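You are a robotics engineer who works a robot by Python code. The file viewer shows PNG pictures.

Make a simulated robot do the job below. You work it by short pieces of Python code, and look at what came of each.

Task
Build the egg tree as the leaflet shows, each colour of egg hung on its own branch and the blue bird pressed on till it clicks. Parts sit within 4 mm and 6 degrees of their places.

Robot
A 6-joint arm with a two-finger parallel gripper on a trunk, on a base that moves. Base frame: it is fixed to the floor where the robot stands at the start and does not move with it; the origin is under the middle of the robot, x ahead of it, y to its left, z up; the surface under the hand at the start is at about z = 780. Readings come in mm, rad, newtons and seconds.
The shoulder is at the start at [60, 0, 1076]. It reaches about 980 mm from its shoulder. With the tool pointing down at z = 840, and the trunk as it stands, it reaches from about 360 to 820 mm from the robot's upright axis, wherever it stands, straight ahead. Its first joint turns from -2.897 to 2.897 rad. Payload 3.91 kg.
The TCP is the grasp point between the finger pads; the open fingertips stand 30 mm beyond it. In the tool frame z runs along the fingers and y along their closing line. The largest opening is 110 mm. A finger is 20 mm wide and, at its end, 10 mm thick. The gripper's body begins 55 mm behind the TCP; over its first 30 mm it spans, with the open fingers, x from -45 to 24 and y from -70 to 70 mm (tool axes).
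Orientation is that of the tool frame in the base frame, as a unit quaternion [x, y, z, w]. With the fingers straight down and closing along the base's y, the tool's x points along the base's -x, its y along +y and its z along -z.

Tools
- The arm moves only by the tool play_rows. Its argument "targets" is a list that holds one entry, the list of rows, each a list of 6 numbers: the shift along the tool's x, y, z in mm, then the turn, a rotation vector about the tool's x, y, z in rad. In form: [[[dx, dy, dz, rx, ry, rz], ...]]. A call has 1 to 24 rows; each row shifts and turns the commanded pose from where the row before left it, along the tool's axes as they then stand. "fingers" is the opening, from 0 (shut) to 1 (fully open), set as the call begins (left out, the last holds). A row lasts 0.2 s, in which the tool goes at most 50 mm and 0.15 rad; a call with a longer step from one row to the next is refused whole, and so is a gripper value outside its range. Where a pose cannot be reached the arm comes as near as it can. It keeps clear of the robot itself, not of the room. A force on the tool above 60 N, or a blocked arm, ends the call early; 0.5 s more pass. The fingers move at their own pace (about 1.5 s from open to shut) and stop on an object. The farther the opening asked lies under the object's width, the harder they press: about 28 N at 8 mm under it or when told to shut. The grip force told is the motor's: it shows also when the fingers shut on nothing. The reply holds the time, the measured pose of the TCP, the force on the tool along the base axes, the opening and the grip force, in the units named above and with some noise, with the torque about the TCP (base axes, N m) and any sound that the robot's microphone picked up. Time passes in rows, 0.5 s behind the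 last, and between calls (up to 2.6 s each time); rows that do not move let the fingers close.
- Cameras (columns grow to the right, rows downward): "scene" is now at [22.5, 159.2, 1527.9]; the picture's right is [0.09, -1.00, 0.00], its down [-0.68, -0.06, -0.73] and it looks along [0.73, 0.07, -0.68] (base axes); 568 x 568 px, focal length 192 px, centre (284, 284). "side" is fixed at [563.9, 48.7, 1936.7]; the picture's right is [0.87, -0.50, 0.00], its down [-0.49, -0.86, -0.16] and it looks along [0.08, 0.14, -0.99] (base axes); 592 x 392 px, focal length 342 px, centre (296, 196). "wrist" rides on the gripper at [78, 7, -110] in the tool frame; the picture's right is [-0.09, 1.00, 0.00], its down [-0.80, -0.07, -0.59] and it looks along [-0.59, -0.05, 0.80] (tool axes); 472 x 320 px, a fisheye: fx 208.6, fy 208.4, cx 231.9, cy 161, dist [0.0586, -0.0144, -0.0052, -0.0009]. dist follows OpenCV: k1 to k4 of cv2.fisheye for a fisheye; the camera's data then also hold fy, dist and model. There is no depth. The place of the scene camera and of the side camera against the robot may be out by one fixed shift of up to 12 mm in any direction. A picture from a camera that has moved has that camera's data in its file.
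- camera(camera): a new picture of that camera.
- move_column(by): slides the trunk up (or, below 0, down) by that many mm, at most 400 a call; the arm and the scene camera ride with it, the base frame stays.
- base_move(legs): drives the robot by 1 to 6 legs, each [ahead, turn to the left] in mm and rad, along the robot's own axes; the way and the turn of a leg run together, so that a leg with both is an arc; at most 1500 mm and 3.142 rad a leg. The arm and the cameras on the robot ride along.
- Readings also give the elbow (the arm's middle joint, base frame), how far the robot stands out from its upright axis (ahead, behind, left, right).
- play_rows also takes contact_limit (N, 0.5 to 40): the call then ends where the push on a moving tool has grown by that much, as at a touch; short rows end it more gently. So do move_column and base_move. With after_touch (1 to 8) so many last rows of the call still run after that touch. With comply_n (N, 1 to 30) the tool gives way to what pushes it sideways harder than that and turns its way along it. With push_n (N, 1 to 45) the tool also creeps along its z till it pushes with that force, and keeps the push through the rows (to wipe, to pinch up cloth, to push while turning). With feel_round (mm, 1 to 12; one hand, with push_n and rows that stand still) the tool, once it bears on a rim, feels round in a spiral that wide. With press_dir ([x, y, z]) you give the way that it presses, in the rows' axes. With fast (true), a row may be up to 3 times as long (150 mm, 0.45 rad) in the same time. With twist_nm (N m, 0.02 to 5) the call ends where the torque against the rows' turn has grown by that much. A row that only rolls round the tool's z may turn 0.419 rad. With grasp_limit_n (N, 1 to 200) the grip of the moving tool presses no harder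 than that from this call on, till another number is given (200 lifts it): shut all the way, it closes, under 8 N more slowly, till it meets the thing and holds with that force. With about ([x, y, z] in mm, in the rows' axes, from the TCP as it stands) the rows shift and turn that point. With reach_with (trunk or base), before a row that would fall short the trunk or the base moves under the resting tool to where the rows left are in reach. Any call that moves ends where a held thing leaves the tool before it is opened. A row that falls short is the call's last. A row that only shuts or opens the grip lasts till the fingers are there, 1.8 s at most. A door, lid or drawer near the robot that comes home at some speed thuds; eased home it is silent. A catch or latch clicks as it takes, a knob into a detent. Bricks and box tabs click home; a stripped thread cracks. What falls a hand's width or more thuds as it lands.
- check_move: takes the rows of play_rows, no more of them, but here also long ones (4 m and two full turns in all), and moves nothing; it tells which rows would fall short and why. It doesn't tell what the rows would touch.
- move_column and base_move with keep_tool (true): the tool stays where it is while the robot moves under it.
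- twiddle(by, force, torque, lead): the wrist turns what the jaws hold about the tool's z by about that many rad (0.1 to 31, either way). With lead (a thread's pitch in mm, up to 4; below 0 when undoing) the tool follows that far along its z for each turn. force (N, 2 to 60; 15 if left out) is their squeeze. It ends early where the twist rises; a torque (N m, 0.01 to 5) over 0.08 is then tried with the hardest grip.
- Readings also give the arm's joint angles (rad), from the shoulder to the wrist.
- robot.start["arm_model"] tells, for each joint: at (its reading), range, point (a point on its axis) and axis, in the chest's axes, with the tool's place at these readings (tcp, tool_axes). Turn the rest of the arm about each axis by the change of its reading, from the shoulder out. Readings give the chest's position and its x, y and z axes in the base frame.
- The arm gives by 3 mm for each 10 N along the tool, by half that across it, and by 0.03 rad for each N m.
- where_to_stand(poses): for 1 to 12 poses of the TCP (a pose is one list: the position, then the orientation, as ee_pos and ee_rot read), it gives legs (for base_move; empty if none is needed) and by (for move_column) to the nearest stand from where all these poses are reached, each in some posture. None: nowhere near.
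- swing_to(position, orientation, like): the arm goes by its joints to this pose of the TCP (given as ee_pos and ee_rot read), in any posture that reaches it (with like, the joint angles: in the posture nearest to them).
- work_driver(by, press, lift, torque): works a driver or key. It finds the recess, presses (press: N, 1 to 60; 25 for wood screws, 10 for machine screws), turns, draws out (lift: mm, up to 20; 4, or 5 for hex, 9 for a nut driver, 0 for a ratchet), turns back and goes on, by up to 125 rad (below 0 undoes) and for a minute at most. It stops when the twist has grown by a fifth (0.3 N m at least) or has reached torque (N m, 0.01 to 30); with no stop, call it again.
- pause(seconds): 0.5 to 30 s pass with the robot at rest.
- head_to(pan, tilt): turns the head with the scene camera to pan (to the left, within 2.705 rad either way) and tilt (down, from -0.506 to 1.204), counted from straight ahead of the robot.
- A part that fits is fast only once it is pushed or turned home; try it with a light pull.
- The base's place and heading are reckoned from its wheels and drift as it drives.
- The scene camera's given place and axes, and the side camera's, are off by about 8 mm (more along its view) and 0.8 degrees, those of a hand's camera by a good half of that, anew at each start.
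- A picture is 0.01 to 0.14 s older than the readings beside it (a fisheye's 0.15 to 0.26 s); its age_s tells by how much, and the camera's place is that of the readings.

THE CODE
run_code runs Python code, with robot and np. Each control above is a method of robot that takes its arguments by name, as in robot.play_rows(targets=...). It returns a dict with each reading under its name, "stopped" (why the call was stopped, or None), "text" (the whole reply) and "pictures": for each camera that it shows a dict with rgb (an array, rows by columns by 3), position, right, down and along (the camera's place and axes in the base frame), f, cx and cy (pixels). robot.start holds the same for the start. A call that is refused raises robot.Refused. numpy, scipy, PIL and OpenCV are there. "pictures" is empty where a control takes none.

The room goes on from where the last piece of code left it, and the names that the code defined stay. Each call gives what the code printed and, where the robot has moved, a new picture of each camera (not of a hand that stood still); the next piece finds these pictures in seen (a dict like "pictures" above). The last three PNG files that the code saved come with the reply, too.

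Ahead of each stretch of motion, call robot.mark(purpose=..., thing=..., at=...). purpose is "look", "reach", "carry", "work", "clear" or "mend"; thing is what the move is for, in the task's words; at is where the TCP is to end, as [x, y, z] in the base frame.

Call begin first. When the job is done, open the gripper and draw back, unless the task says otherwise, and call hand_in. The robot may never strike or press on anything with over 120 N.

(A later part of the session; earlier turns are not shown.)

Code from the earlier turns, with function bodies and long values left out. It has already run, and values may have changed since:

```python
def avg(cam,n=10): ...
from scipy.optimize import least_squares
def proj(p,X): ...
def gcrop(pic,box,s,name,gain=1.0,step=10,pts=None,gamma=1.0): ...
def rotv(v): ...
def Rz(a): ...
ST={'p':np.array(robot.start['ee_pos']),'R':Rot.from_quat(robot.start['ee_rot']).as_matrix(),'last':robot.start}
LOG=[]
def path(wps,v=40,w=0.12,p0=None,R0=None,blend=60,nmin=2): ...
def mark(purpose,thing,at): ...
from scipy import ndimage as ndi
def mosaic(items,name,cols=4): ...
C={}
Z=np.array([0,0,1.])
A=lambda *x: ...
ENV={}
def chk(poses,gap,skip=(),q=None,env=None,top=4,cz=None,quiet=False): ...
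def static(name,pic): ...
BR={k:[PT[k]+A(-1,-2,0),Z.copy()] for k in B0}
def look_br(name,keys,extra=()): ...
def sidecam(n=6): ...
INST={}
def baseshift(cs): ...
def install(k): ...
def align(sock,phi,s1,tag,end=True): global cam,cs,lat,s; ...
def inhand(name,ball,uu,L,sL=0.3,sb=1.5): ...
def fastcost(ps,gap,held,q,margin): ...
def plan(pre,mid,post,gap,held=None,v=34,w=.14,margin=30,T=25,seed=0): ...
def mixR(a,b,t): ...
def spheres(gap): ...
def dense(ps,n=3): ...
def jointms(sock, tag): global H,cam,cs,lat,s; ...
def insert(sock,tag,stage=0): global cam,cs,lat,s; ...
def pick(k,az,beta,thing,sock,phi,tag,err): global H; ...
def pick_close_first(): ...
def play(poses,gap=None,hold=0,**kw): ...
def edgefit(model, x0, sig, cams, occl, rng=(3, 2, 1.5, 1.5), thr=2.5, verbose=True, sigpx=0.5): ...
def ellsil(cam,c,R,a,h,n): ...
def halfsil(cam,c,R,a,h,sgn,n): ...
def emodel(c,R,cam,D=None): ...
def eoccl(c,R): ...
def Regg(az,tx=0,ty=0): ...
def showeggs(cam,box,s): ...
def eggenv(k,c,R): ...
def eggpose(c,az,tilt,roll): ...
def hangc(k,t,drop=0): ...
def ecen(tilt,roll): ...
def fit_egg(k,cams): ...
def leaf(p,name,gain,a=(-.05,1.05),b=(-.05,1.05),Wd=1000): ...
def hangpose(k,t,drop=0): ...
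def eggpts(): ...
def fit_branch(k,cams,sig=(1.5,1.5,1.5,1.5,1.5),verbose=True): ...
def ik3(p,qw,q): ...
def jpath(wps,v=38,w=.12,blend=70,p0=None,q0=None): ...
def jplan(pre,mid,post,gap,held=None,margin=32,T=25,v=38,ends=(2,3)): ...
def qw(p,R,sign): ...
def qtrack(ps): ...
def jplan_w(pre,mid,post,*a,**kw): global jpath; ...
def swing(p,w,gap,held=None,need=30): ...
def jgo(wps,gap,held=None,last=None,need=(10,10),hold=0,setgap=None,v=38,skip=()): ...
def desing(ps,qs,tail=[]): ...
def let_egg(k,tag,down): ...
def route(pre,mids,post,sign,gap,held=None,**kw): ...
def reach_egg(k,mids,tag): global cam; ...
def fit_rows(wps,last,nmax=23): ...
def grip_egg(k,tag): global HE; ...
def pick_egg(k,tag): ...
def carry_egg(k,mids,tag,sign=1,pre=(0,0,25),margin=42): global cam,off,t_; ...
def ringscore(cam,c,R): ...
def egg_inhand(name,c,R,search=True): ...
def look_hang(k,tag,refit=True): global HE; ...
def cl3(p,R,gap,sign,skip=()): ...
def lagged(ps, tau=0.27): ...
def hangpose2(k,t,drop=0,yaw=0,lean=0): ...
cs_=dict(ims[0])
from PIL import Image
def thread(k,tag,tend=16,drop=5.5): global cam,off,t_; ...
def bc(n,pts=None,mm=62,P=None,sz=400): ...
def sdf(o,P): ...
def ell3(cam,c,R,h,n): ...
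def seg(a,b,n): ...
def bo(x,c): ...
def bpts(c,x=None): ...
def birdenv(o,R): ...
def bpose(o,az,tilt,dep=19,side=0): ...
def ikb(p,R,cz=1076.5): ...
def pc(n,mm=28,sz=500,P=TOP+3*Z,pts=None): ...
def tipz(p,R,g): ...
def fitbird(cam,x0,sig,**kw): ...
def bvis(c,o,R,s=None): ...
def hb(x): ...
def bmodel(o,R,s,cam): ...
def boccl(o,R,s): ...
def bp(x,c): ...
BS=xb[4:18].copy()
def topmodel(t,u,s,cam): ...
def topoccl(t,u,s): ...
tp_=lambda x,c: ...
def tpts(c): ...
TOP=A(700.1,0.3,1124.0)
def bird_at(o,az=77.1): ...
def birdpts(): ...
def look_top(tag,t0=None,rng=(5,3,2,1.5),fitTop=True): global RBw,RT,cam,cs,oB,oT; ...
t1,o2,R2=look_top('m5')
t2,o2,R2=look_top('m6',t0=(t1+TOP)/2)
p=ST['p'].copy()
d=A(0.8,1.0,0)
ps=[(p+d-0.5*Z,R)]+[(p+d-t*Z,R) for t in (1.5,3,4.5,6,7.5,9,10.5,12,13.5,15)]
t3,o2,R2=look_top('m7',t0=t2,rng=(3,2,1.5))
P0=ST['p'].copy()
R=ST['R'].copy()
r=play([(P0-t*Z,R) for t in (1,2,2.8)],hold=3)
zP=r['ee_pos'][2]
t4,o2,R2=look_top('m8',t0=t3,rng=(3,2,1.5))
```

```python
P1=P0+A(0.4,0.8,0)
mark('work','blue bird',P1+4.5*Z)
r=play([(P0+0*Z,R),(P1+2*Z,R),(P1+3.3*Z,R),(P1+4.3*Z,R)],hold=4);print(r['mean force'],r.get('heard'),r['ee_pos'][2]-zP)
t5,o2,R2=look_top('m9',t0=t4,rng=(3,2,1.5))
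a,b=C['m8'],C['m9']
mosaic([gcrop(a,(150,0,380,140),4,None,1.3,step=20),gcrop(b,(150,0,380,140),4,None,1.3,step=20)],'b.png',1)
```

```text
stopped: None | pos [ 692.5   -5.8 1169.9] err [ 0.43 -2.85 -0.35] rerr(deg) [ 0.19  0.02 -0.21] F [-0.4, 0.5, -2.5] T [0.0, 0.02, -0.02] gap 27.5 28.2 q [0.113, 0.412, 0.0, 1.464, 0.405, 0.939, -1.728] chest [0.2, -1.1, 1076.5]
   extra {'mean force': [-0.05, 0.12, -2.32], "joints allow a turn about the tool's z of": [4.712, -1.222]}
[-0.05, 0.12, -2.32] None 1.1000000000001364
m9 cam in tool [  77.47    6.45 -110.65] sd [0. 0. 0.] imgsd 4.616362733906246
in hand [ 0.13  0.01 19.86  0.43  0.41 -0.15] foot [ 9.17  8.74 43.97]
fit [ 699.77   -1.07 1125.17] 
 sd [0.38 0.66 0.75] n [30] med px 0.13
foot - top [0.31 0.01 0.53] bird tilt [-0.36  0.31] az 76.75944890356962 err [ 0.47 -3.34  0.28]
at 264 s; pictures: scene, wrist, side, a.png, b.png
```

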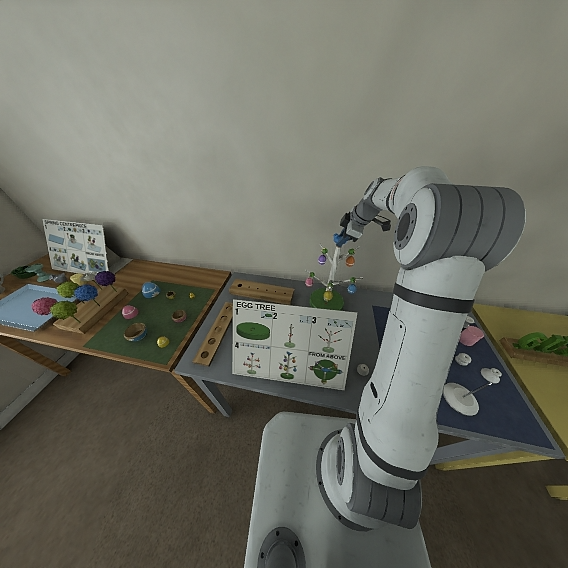

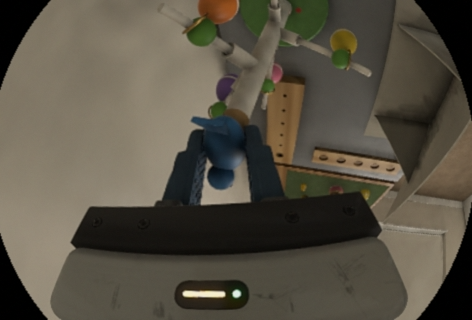

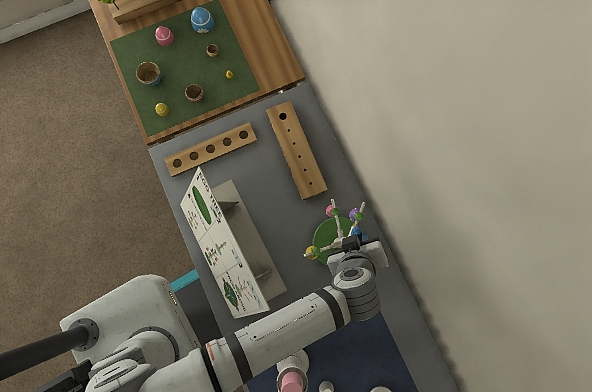

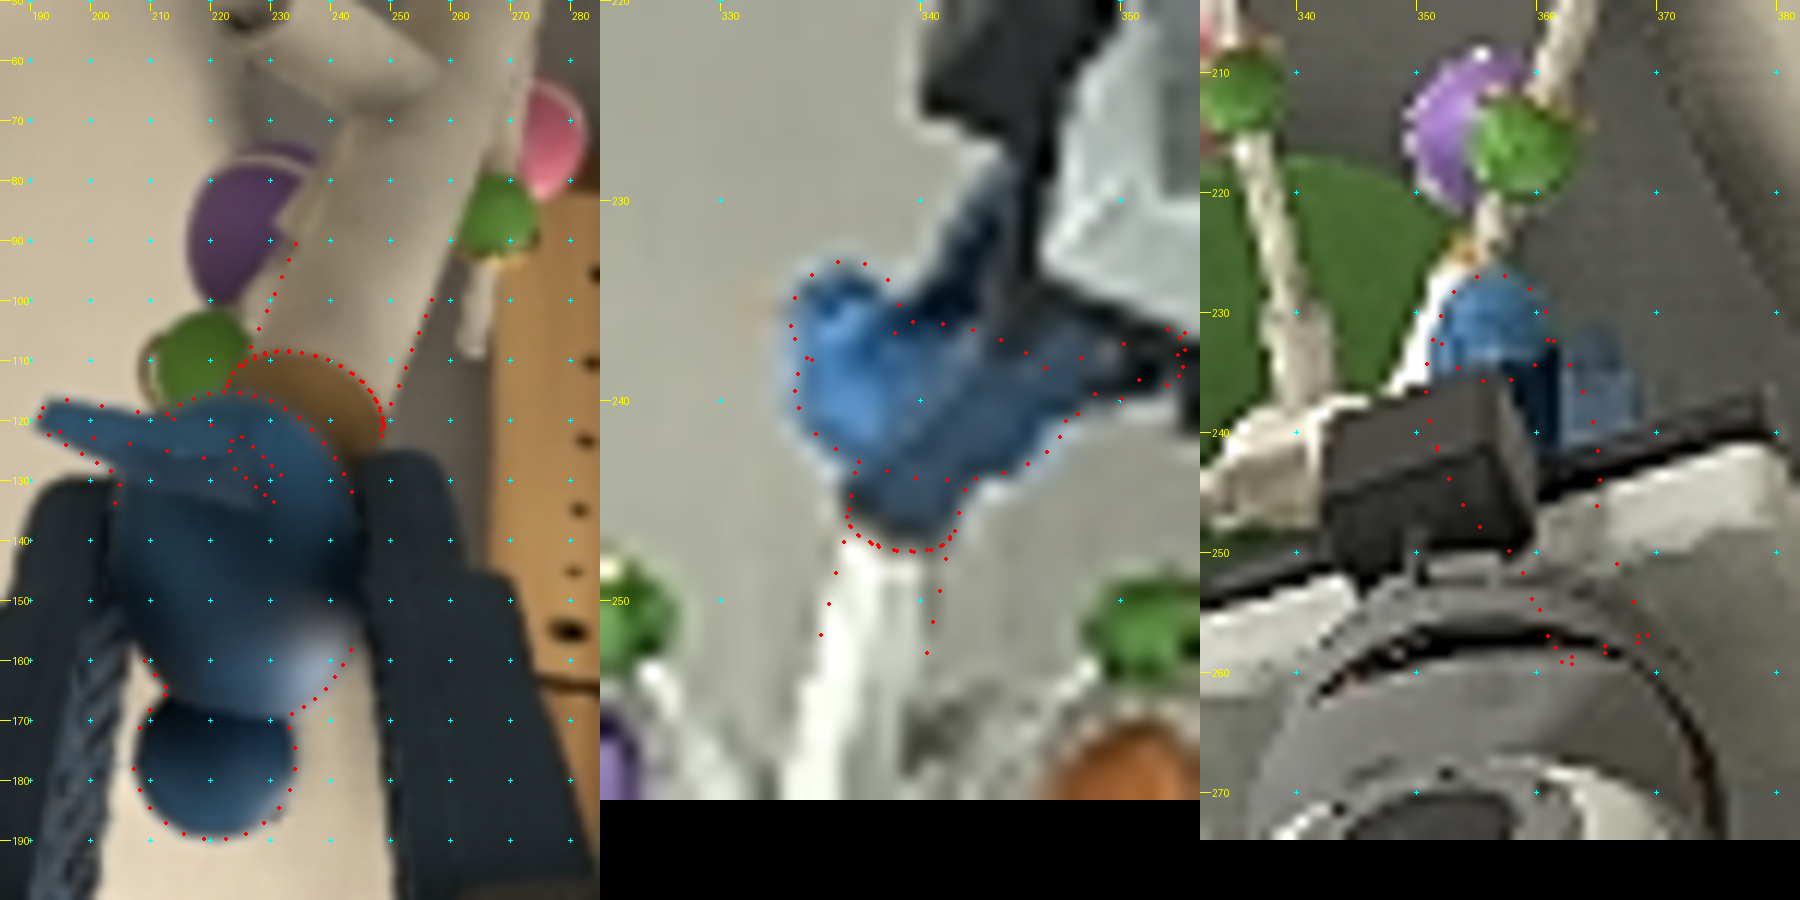

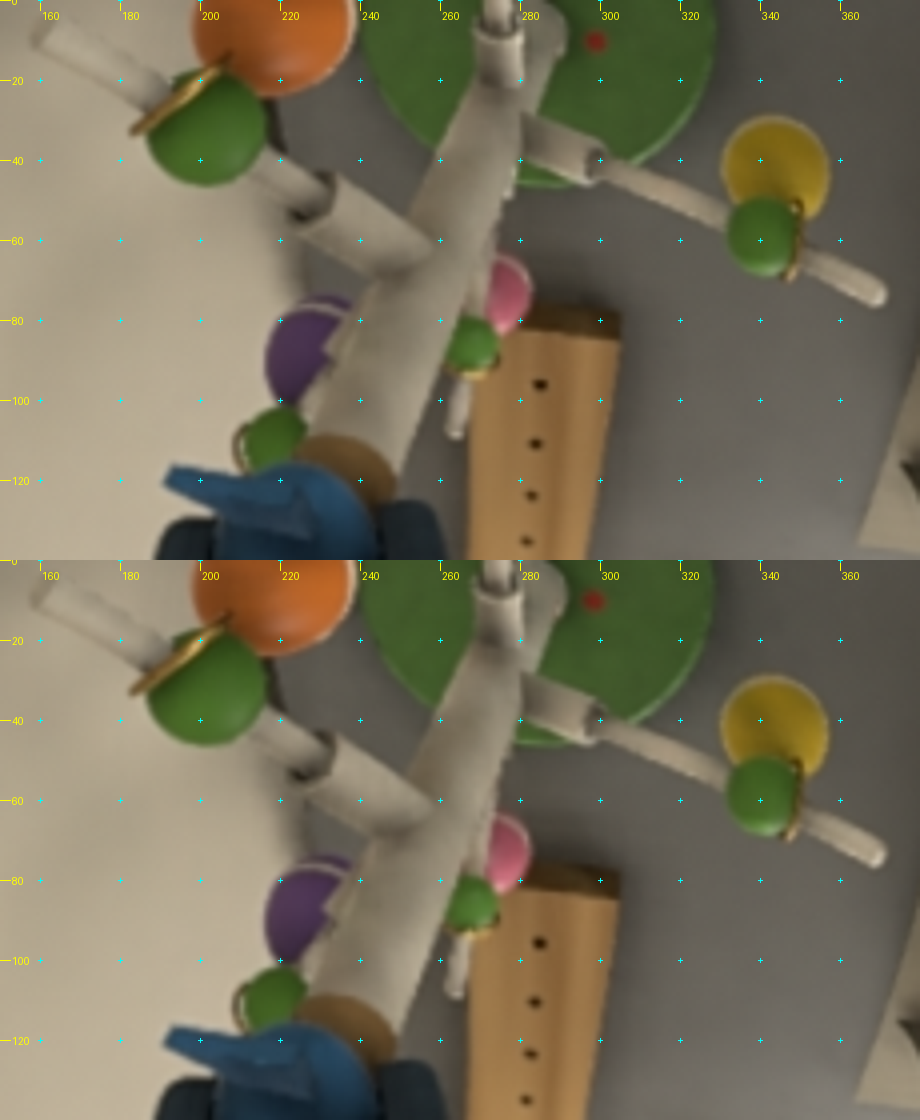

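```python
mark('work','blue bird',P1-0.5*Z)
r=play([(P1+1.5*Z,R),(P1-0.5*Z,R)],hold=2);print(r['mean force'],r['ee_pos'][2]-zP)
assert r['mean force'][2]>0.5
ENV.update(birdenv(TOP,Rz(77.1)))
p=ST['p'].copy();out=p-60*R[:,2]+A(-55,-85,22)
ps=path([(p-50*R[:,2],R),(out,R)],v=28);c,q=chk(dense(ps),56);assert c>8
mark('clear','blue bird',out)
play([(p,R)],gap=56,hold=4);r=play(ps,hold=2);print(r.get('heard'))
cam=look_br('m10',BR);cd=sidecam(12);cs=static('scene',avg('scene',12));C['endd']=cd;C['ends']=cs
bp2=lambda x:(x[:3],rotv(np.radians([x[4],x[5],0]))@Rz(x[3]))
xe=edgefit(lambda x,c:bmodel(*bp2(x),BS,c),np.r_[TOP,77.1,0,0],[2,2,2,5,2,2],[cam,cd],lambda x,c:boccl(*bp2(x),BS),rng=(4,2,1.5,1.2))
mosaic([gcrop(cam,(170,60,350,260),4,None,1.3,step=20,pts=bvis(cam,*bp2(xe))[::2]),gcrop(cd,(295,190,400,300),7,None,1.3,step=20,pts=bvis(cd,*bp2(xe))[::2]),gcrop(cs,(295,225,375,315),9,None,1.4,step=20)],'a.png',3)
```

```text
stopped: None | pos [ 691.1   -6.8 1167.9] err [-0.97 -3.85  2.45] rerr(deg) [ 0.25 -0.22 -0.23] F [0.5, -0.6, 3.9] T [0.0, -0.02, 0.02] gap 27.5 27.6 q [0.112, 0.41, 0.0, 1.473, 0.408, 0.93, -1.731] chest [-0.3, -1.1, 1076.6]
   extra {'mean force': [0.07, -0.36, 3.55], "joints allow a turn about the tool's z of": [4.712, -1.222]}
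[0.07, -0.36, 3.55] -0.8999999999998636
n 24 ikerr 0.0 maxdq 0.01 min|q5| 0.93 qend [ 0.32  0.25  0.    1.51  0.43  1.13 -1.89] [(10.5, 'bird1', 'finger', 2), (12.8, 'bird2', 'finger', 0), (13.7, 'bird0', 'finger', 0), (15.4, 'trunk2', 'finger', 0)]
stopped: None | pos [ 691.6   -4.9 1165.5] err [-0.47 -1.95  0.05] rerr(deg) [ 0.03  0.38 -0.18] F [0.3, -1.0, 0.2] T [0.01, -0.01, 0.01] gap 55.7 0.1 q [0.112, 0.415, 0.0, 1.47, 0.403, 0.935, -1.726] chest [-0.0, -1.1, 1076.5]
   extra {'mean force': [-0.17, 0.02, 0.68], "joints allow a turn about the tool's z of": [4.712, -1.222]}
stopped: None | pos [ 613.7 -105.8 1243. ] err [-1.13 -1.28  2.35] rerr(deg) [ 0.21  0.37 -0.23] F [0.5, -0.3, 0.1] T [-0.03, 0.03, 0.0] gap 55.7 0.1 q [0.328, 0.25, 0.0, 1.503, 0.433, 1.143, -1.888] chest [-0.2, -1.1, 1076.5]
   extra {'mean force': [-0.39, -0.09, 0.05], "joints allow a turn about the tool's z of": [4.887, -1.047]}
None
m10 cam in tool [  77.62    4.67 -108.51] sd [0. 0. 0.] imgsd 4.821695834194866
fit [ 699.97    0.33 1124.55   76.72   -0.     -0.55] 
 sd [0.26 0.28 0.22 0.3  0.24 0.38] n [114, 79] med px 0.22
at 268 s; pictures: scene, wrist, side
```

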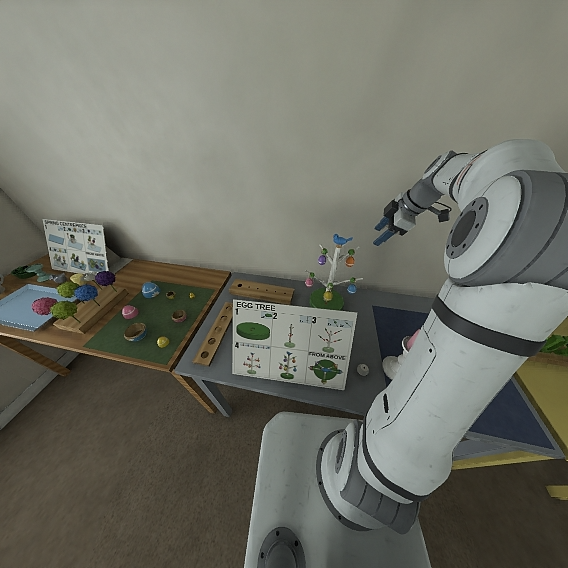

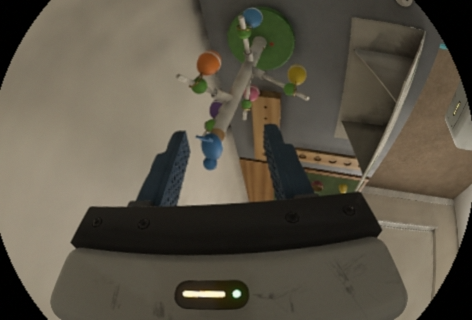

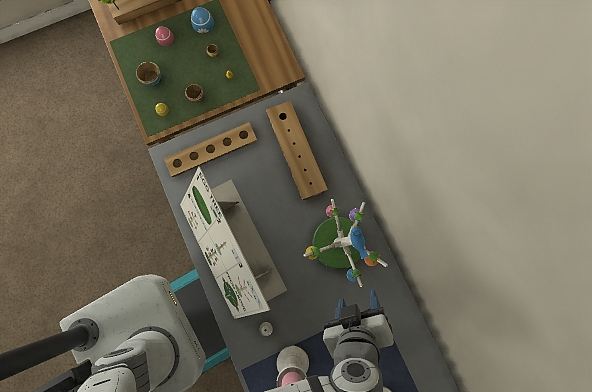

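```python
for n in ('L','R','F','UL','UR'):
    b,u=fit_branch(n,[cam,cd]);v=b-A(700.2,0,0);print('   radius',np.hypot(*v[:2]).round(1),'az',np.degrees(np.arctan2(v[1],v[0])).round(1))
try: print(baseshift(cd))
except Exception as e: print(e)
mosaic([gcrop(cam,(165,0,325,180),3.5,None,1.3,step=1000),gcrop(cd,(295,190,400,300),5.5,None,1.3,step=1000),gcrop(cs,(295,225,375,315),7,None,1.4,step=1000)],'final.png',3)
s0=np.asarray(C['side']['rgb'],float);s1=np.asarray(cd['rgb'],float);s1=s1*s0.mean((0,1))/s1.mean((0,1))
Image.fromarray(np.clip(np.concatenate([s0,s1,3*np.abs(s1-s0)],1),0,255).astype(np.uint8)).save('diff_side.png')
s0=np.asarray(C['scene']['rgb'],float)[200:470];s1=np.asarray(cs_['rgb'],float)[200:470];s2=np.asarray(C['m5s']['rgb'],float)[200:470]
Image.fromarray(np.clip(np.concatenate([s0,s2,3*np.abs(s2-s0)],1),0,255).astype(np.uint8)).save('diff_scene.png')
print('max force',max(np.linalg.norm(l['wrist_force']) for l in LOG if 'wrist_force' in l),[(l['t'],l['heard']) for l in LOG if l.get('heard')])
```

```text
L ball [720.79  89.54 951.91] moved [ 0.18 -1.37  1.32] az,el [76.9  29.45]
   radius 91.9 az 77.0
R ball [677.75 -87.69 973.18] moved [-1.31  1.48  0.37] az,el [-103.85   28.26]
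   radius 90.5 az -104.4
F ball [611.04  19.51 993.78] moved [0.35 0.43 1.64] az,el [167.82  28.66]
   radius 91.3 az 167.7
UL ball [ 750.84   44.82 1067.85] moved [1.55 2.07 1.13] az,el [40.83 29.15]
   radius 67.6 az 41.5
UR ball [ 722.96  -60.45 1088.16] moved [-1.27 -0.34 -0.16] az,el [-69.63  30.08]
   radius 64.6 az -69.4
[-0.38  0.22  0.  ]
max force 21.61504105941046 [(260.5, 'snap')]
at 268 s; pictures: final.png, diff_side.png, diff_scene.png
```

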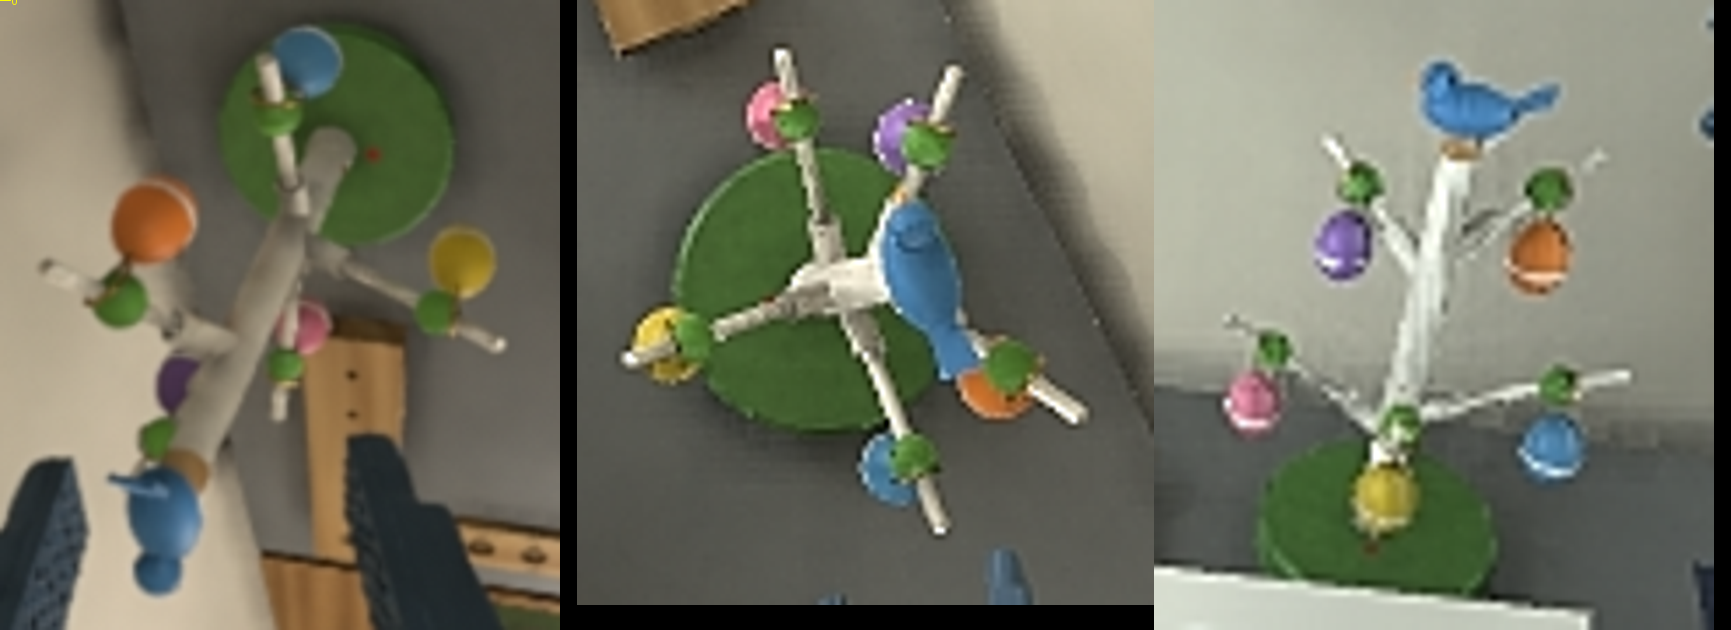

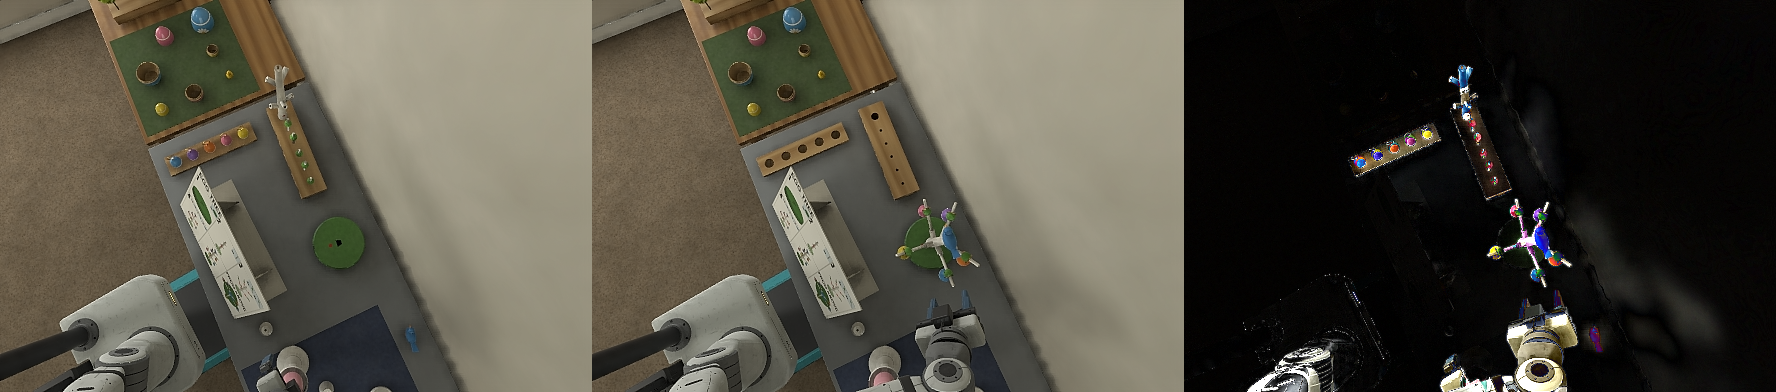

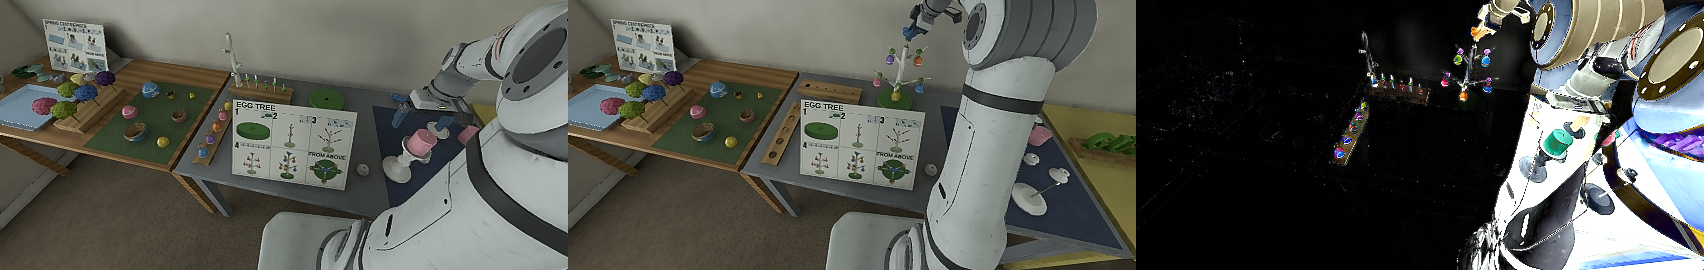

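```python
def shiftat(a,b,c,r=6):
    A_=np.asarray(a['rgb'],float);B_=np.asarray(b['rgb'],float)
    ch=lambda I:ndi.gaussian_filter((I[...,1]-.5*(I[...,0]+I[...,2]))/(I.sum(-1)+30),.7)
    A_,B_=ch(A_),ch(B_);v,u=np.mgrid[-r:r+1,-r:r+1];m=np.hypot(u,v)<=r;u=u[m]+c[0]-.5;v=v[m]+c[1]-.5
    return least_squares(lambda x:ndi.map_coordinates(B_,[v+x[1],u+x[0]],order=3)*x[2]-ndi.map_coordinates(A_,[v,u],order=3),[0,0,1]).x[:2]
for n in ('L','R','F','UL','UR'):
    b=INST[n][0];print(n,'bead shift since before the bird (mm)',shiftat(C['side2'],cd,proj(cd,b))*np.linalg.norm(cd['position']-b)/cd['f'])
b,u=fit_branch('UL',[C['i6'],C['j5'],cd]);print(np.hypot(*(b-A(700.2,0,0))[:2]))
```

```text
L bead shift since before the bird (mm) [0.31 0.3 ]
R bead shift since before the bird (mm) [-0.33  0.95]
F bead shift since before the bird (mm) [-0.33  0.58]
UL bead shift since before the bird (mm) [0.2  0.67]
UR bead shift since before the bird (mm) [-0.65  0.76]
UL ball [ 748.64   43.16 1067.73] moved [-0.64  0.41  1.  ] az,el [41.53 29.26]
64.87919159465324
at 268 s; pictures: none, as the robot has not moved
```

Request:
hand_in()

```text
Handed in.
```

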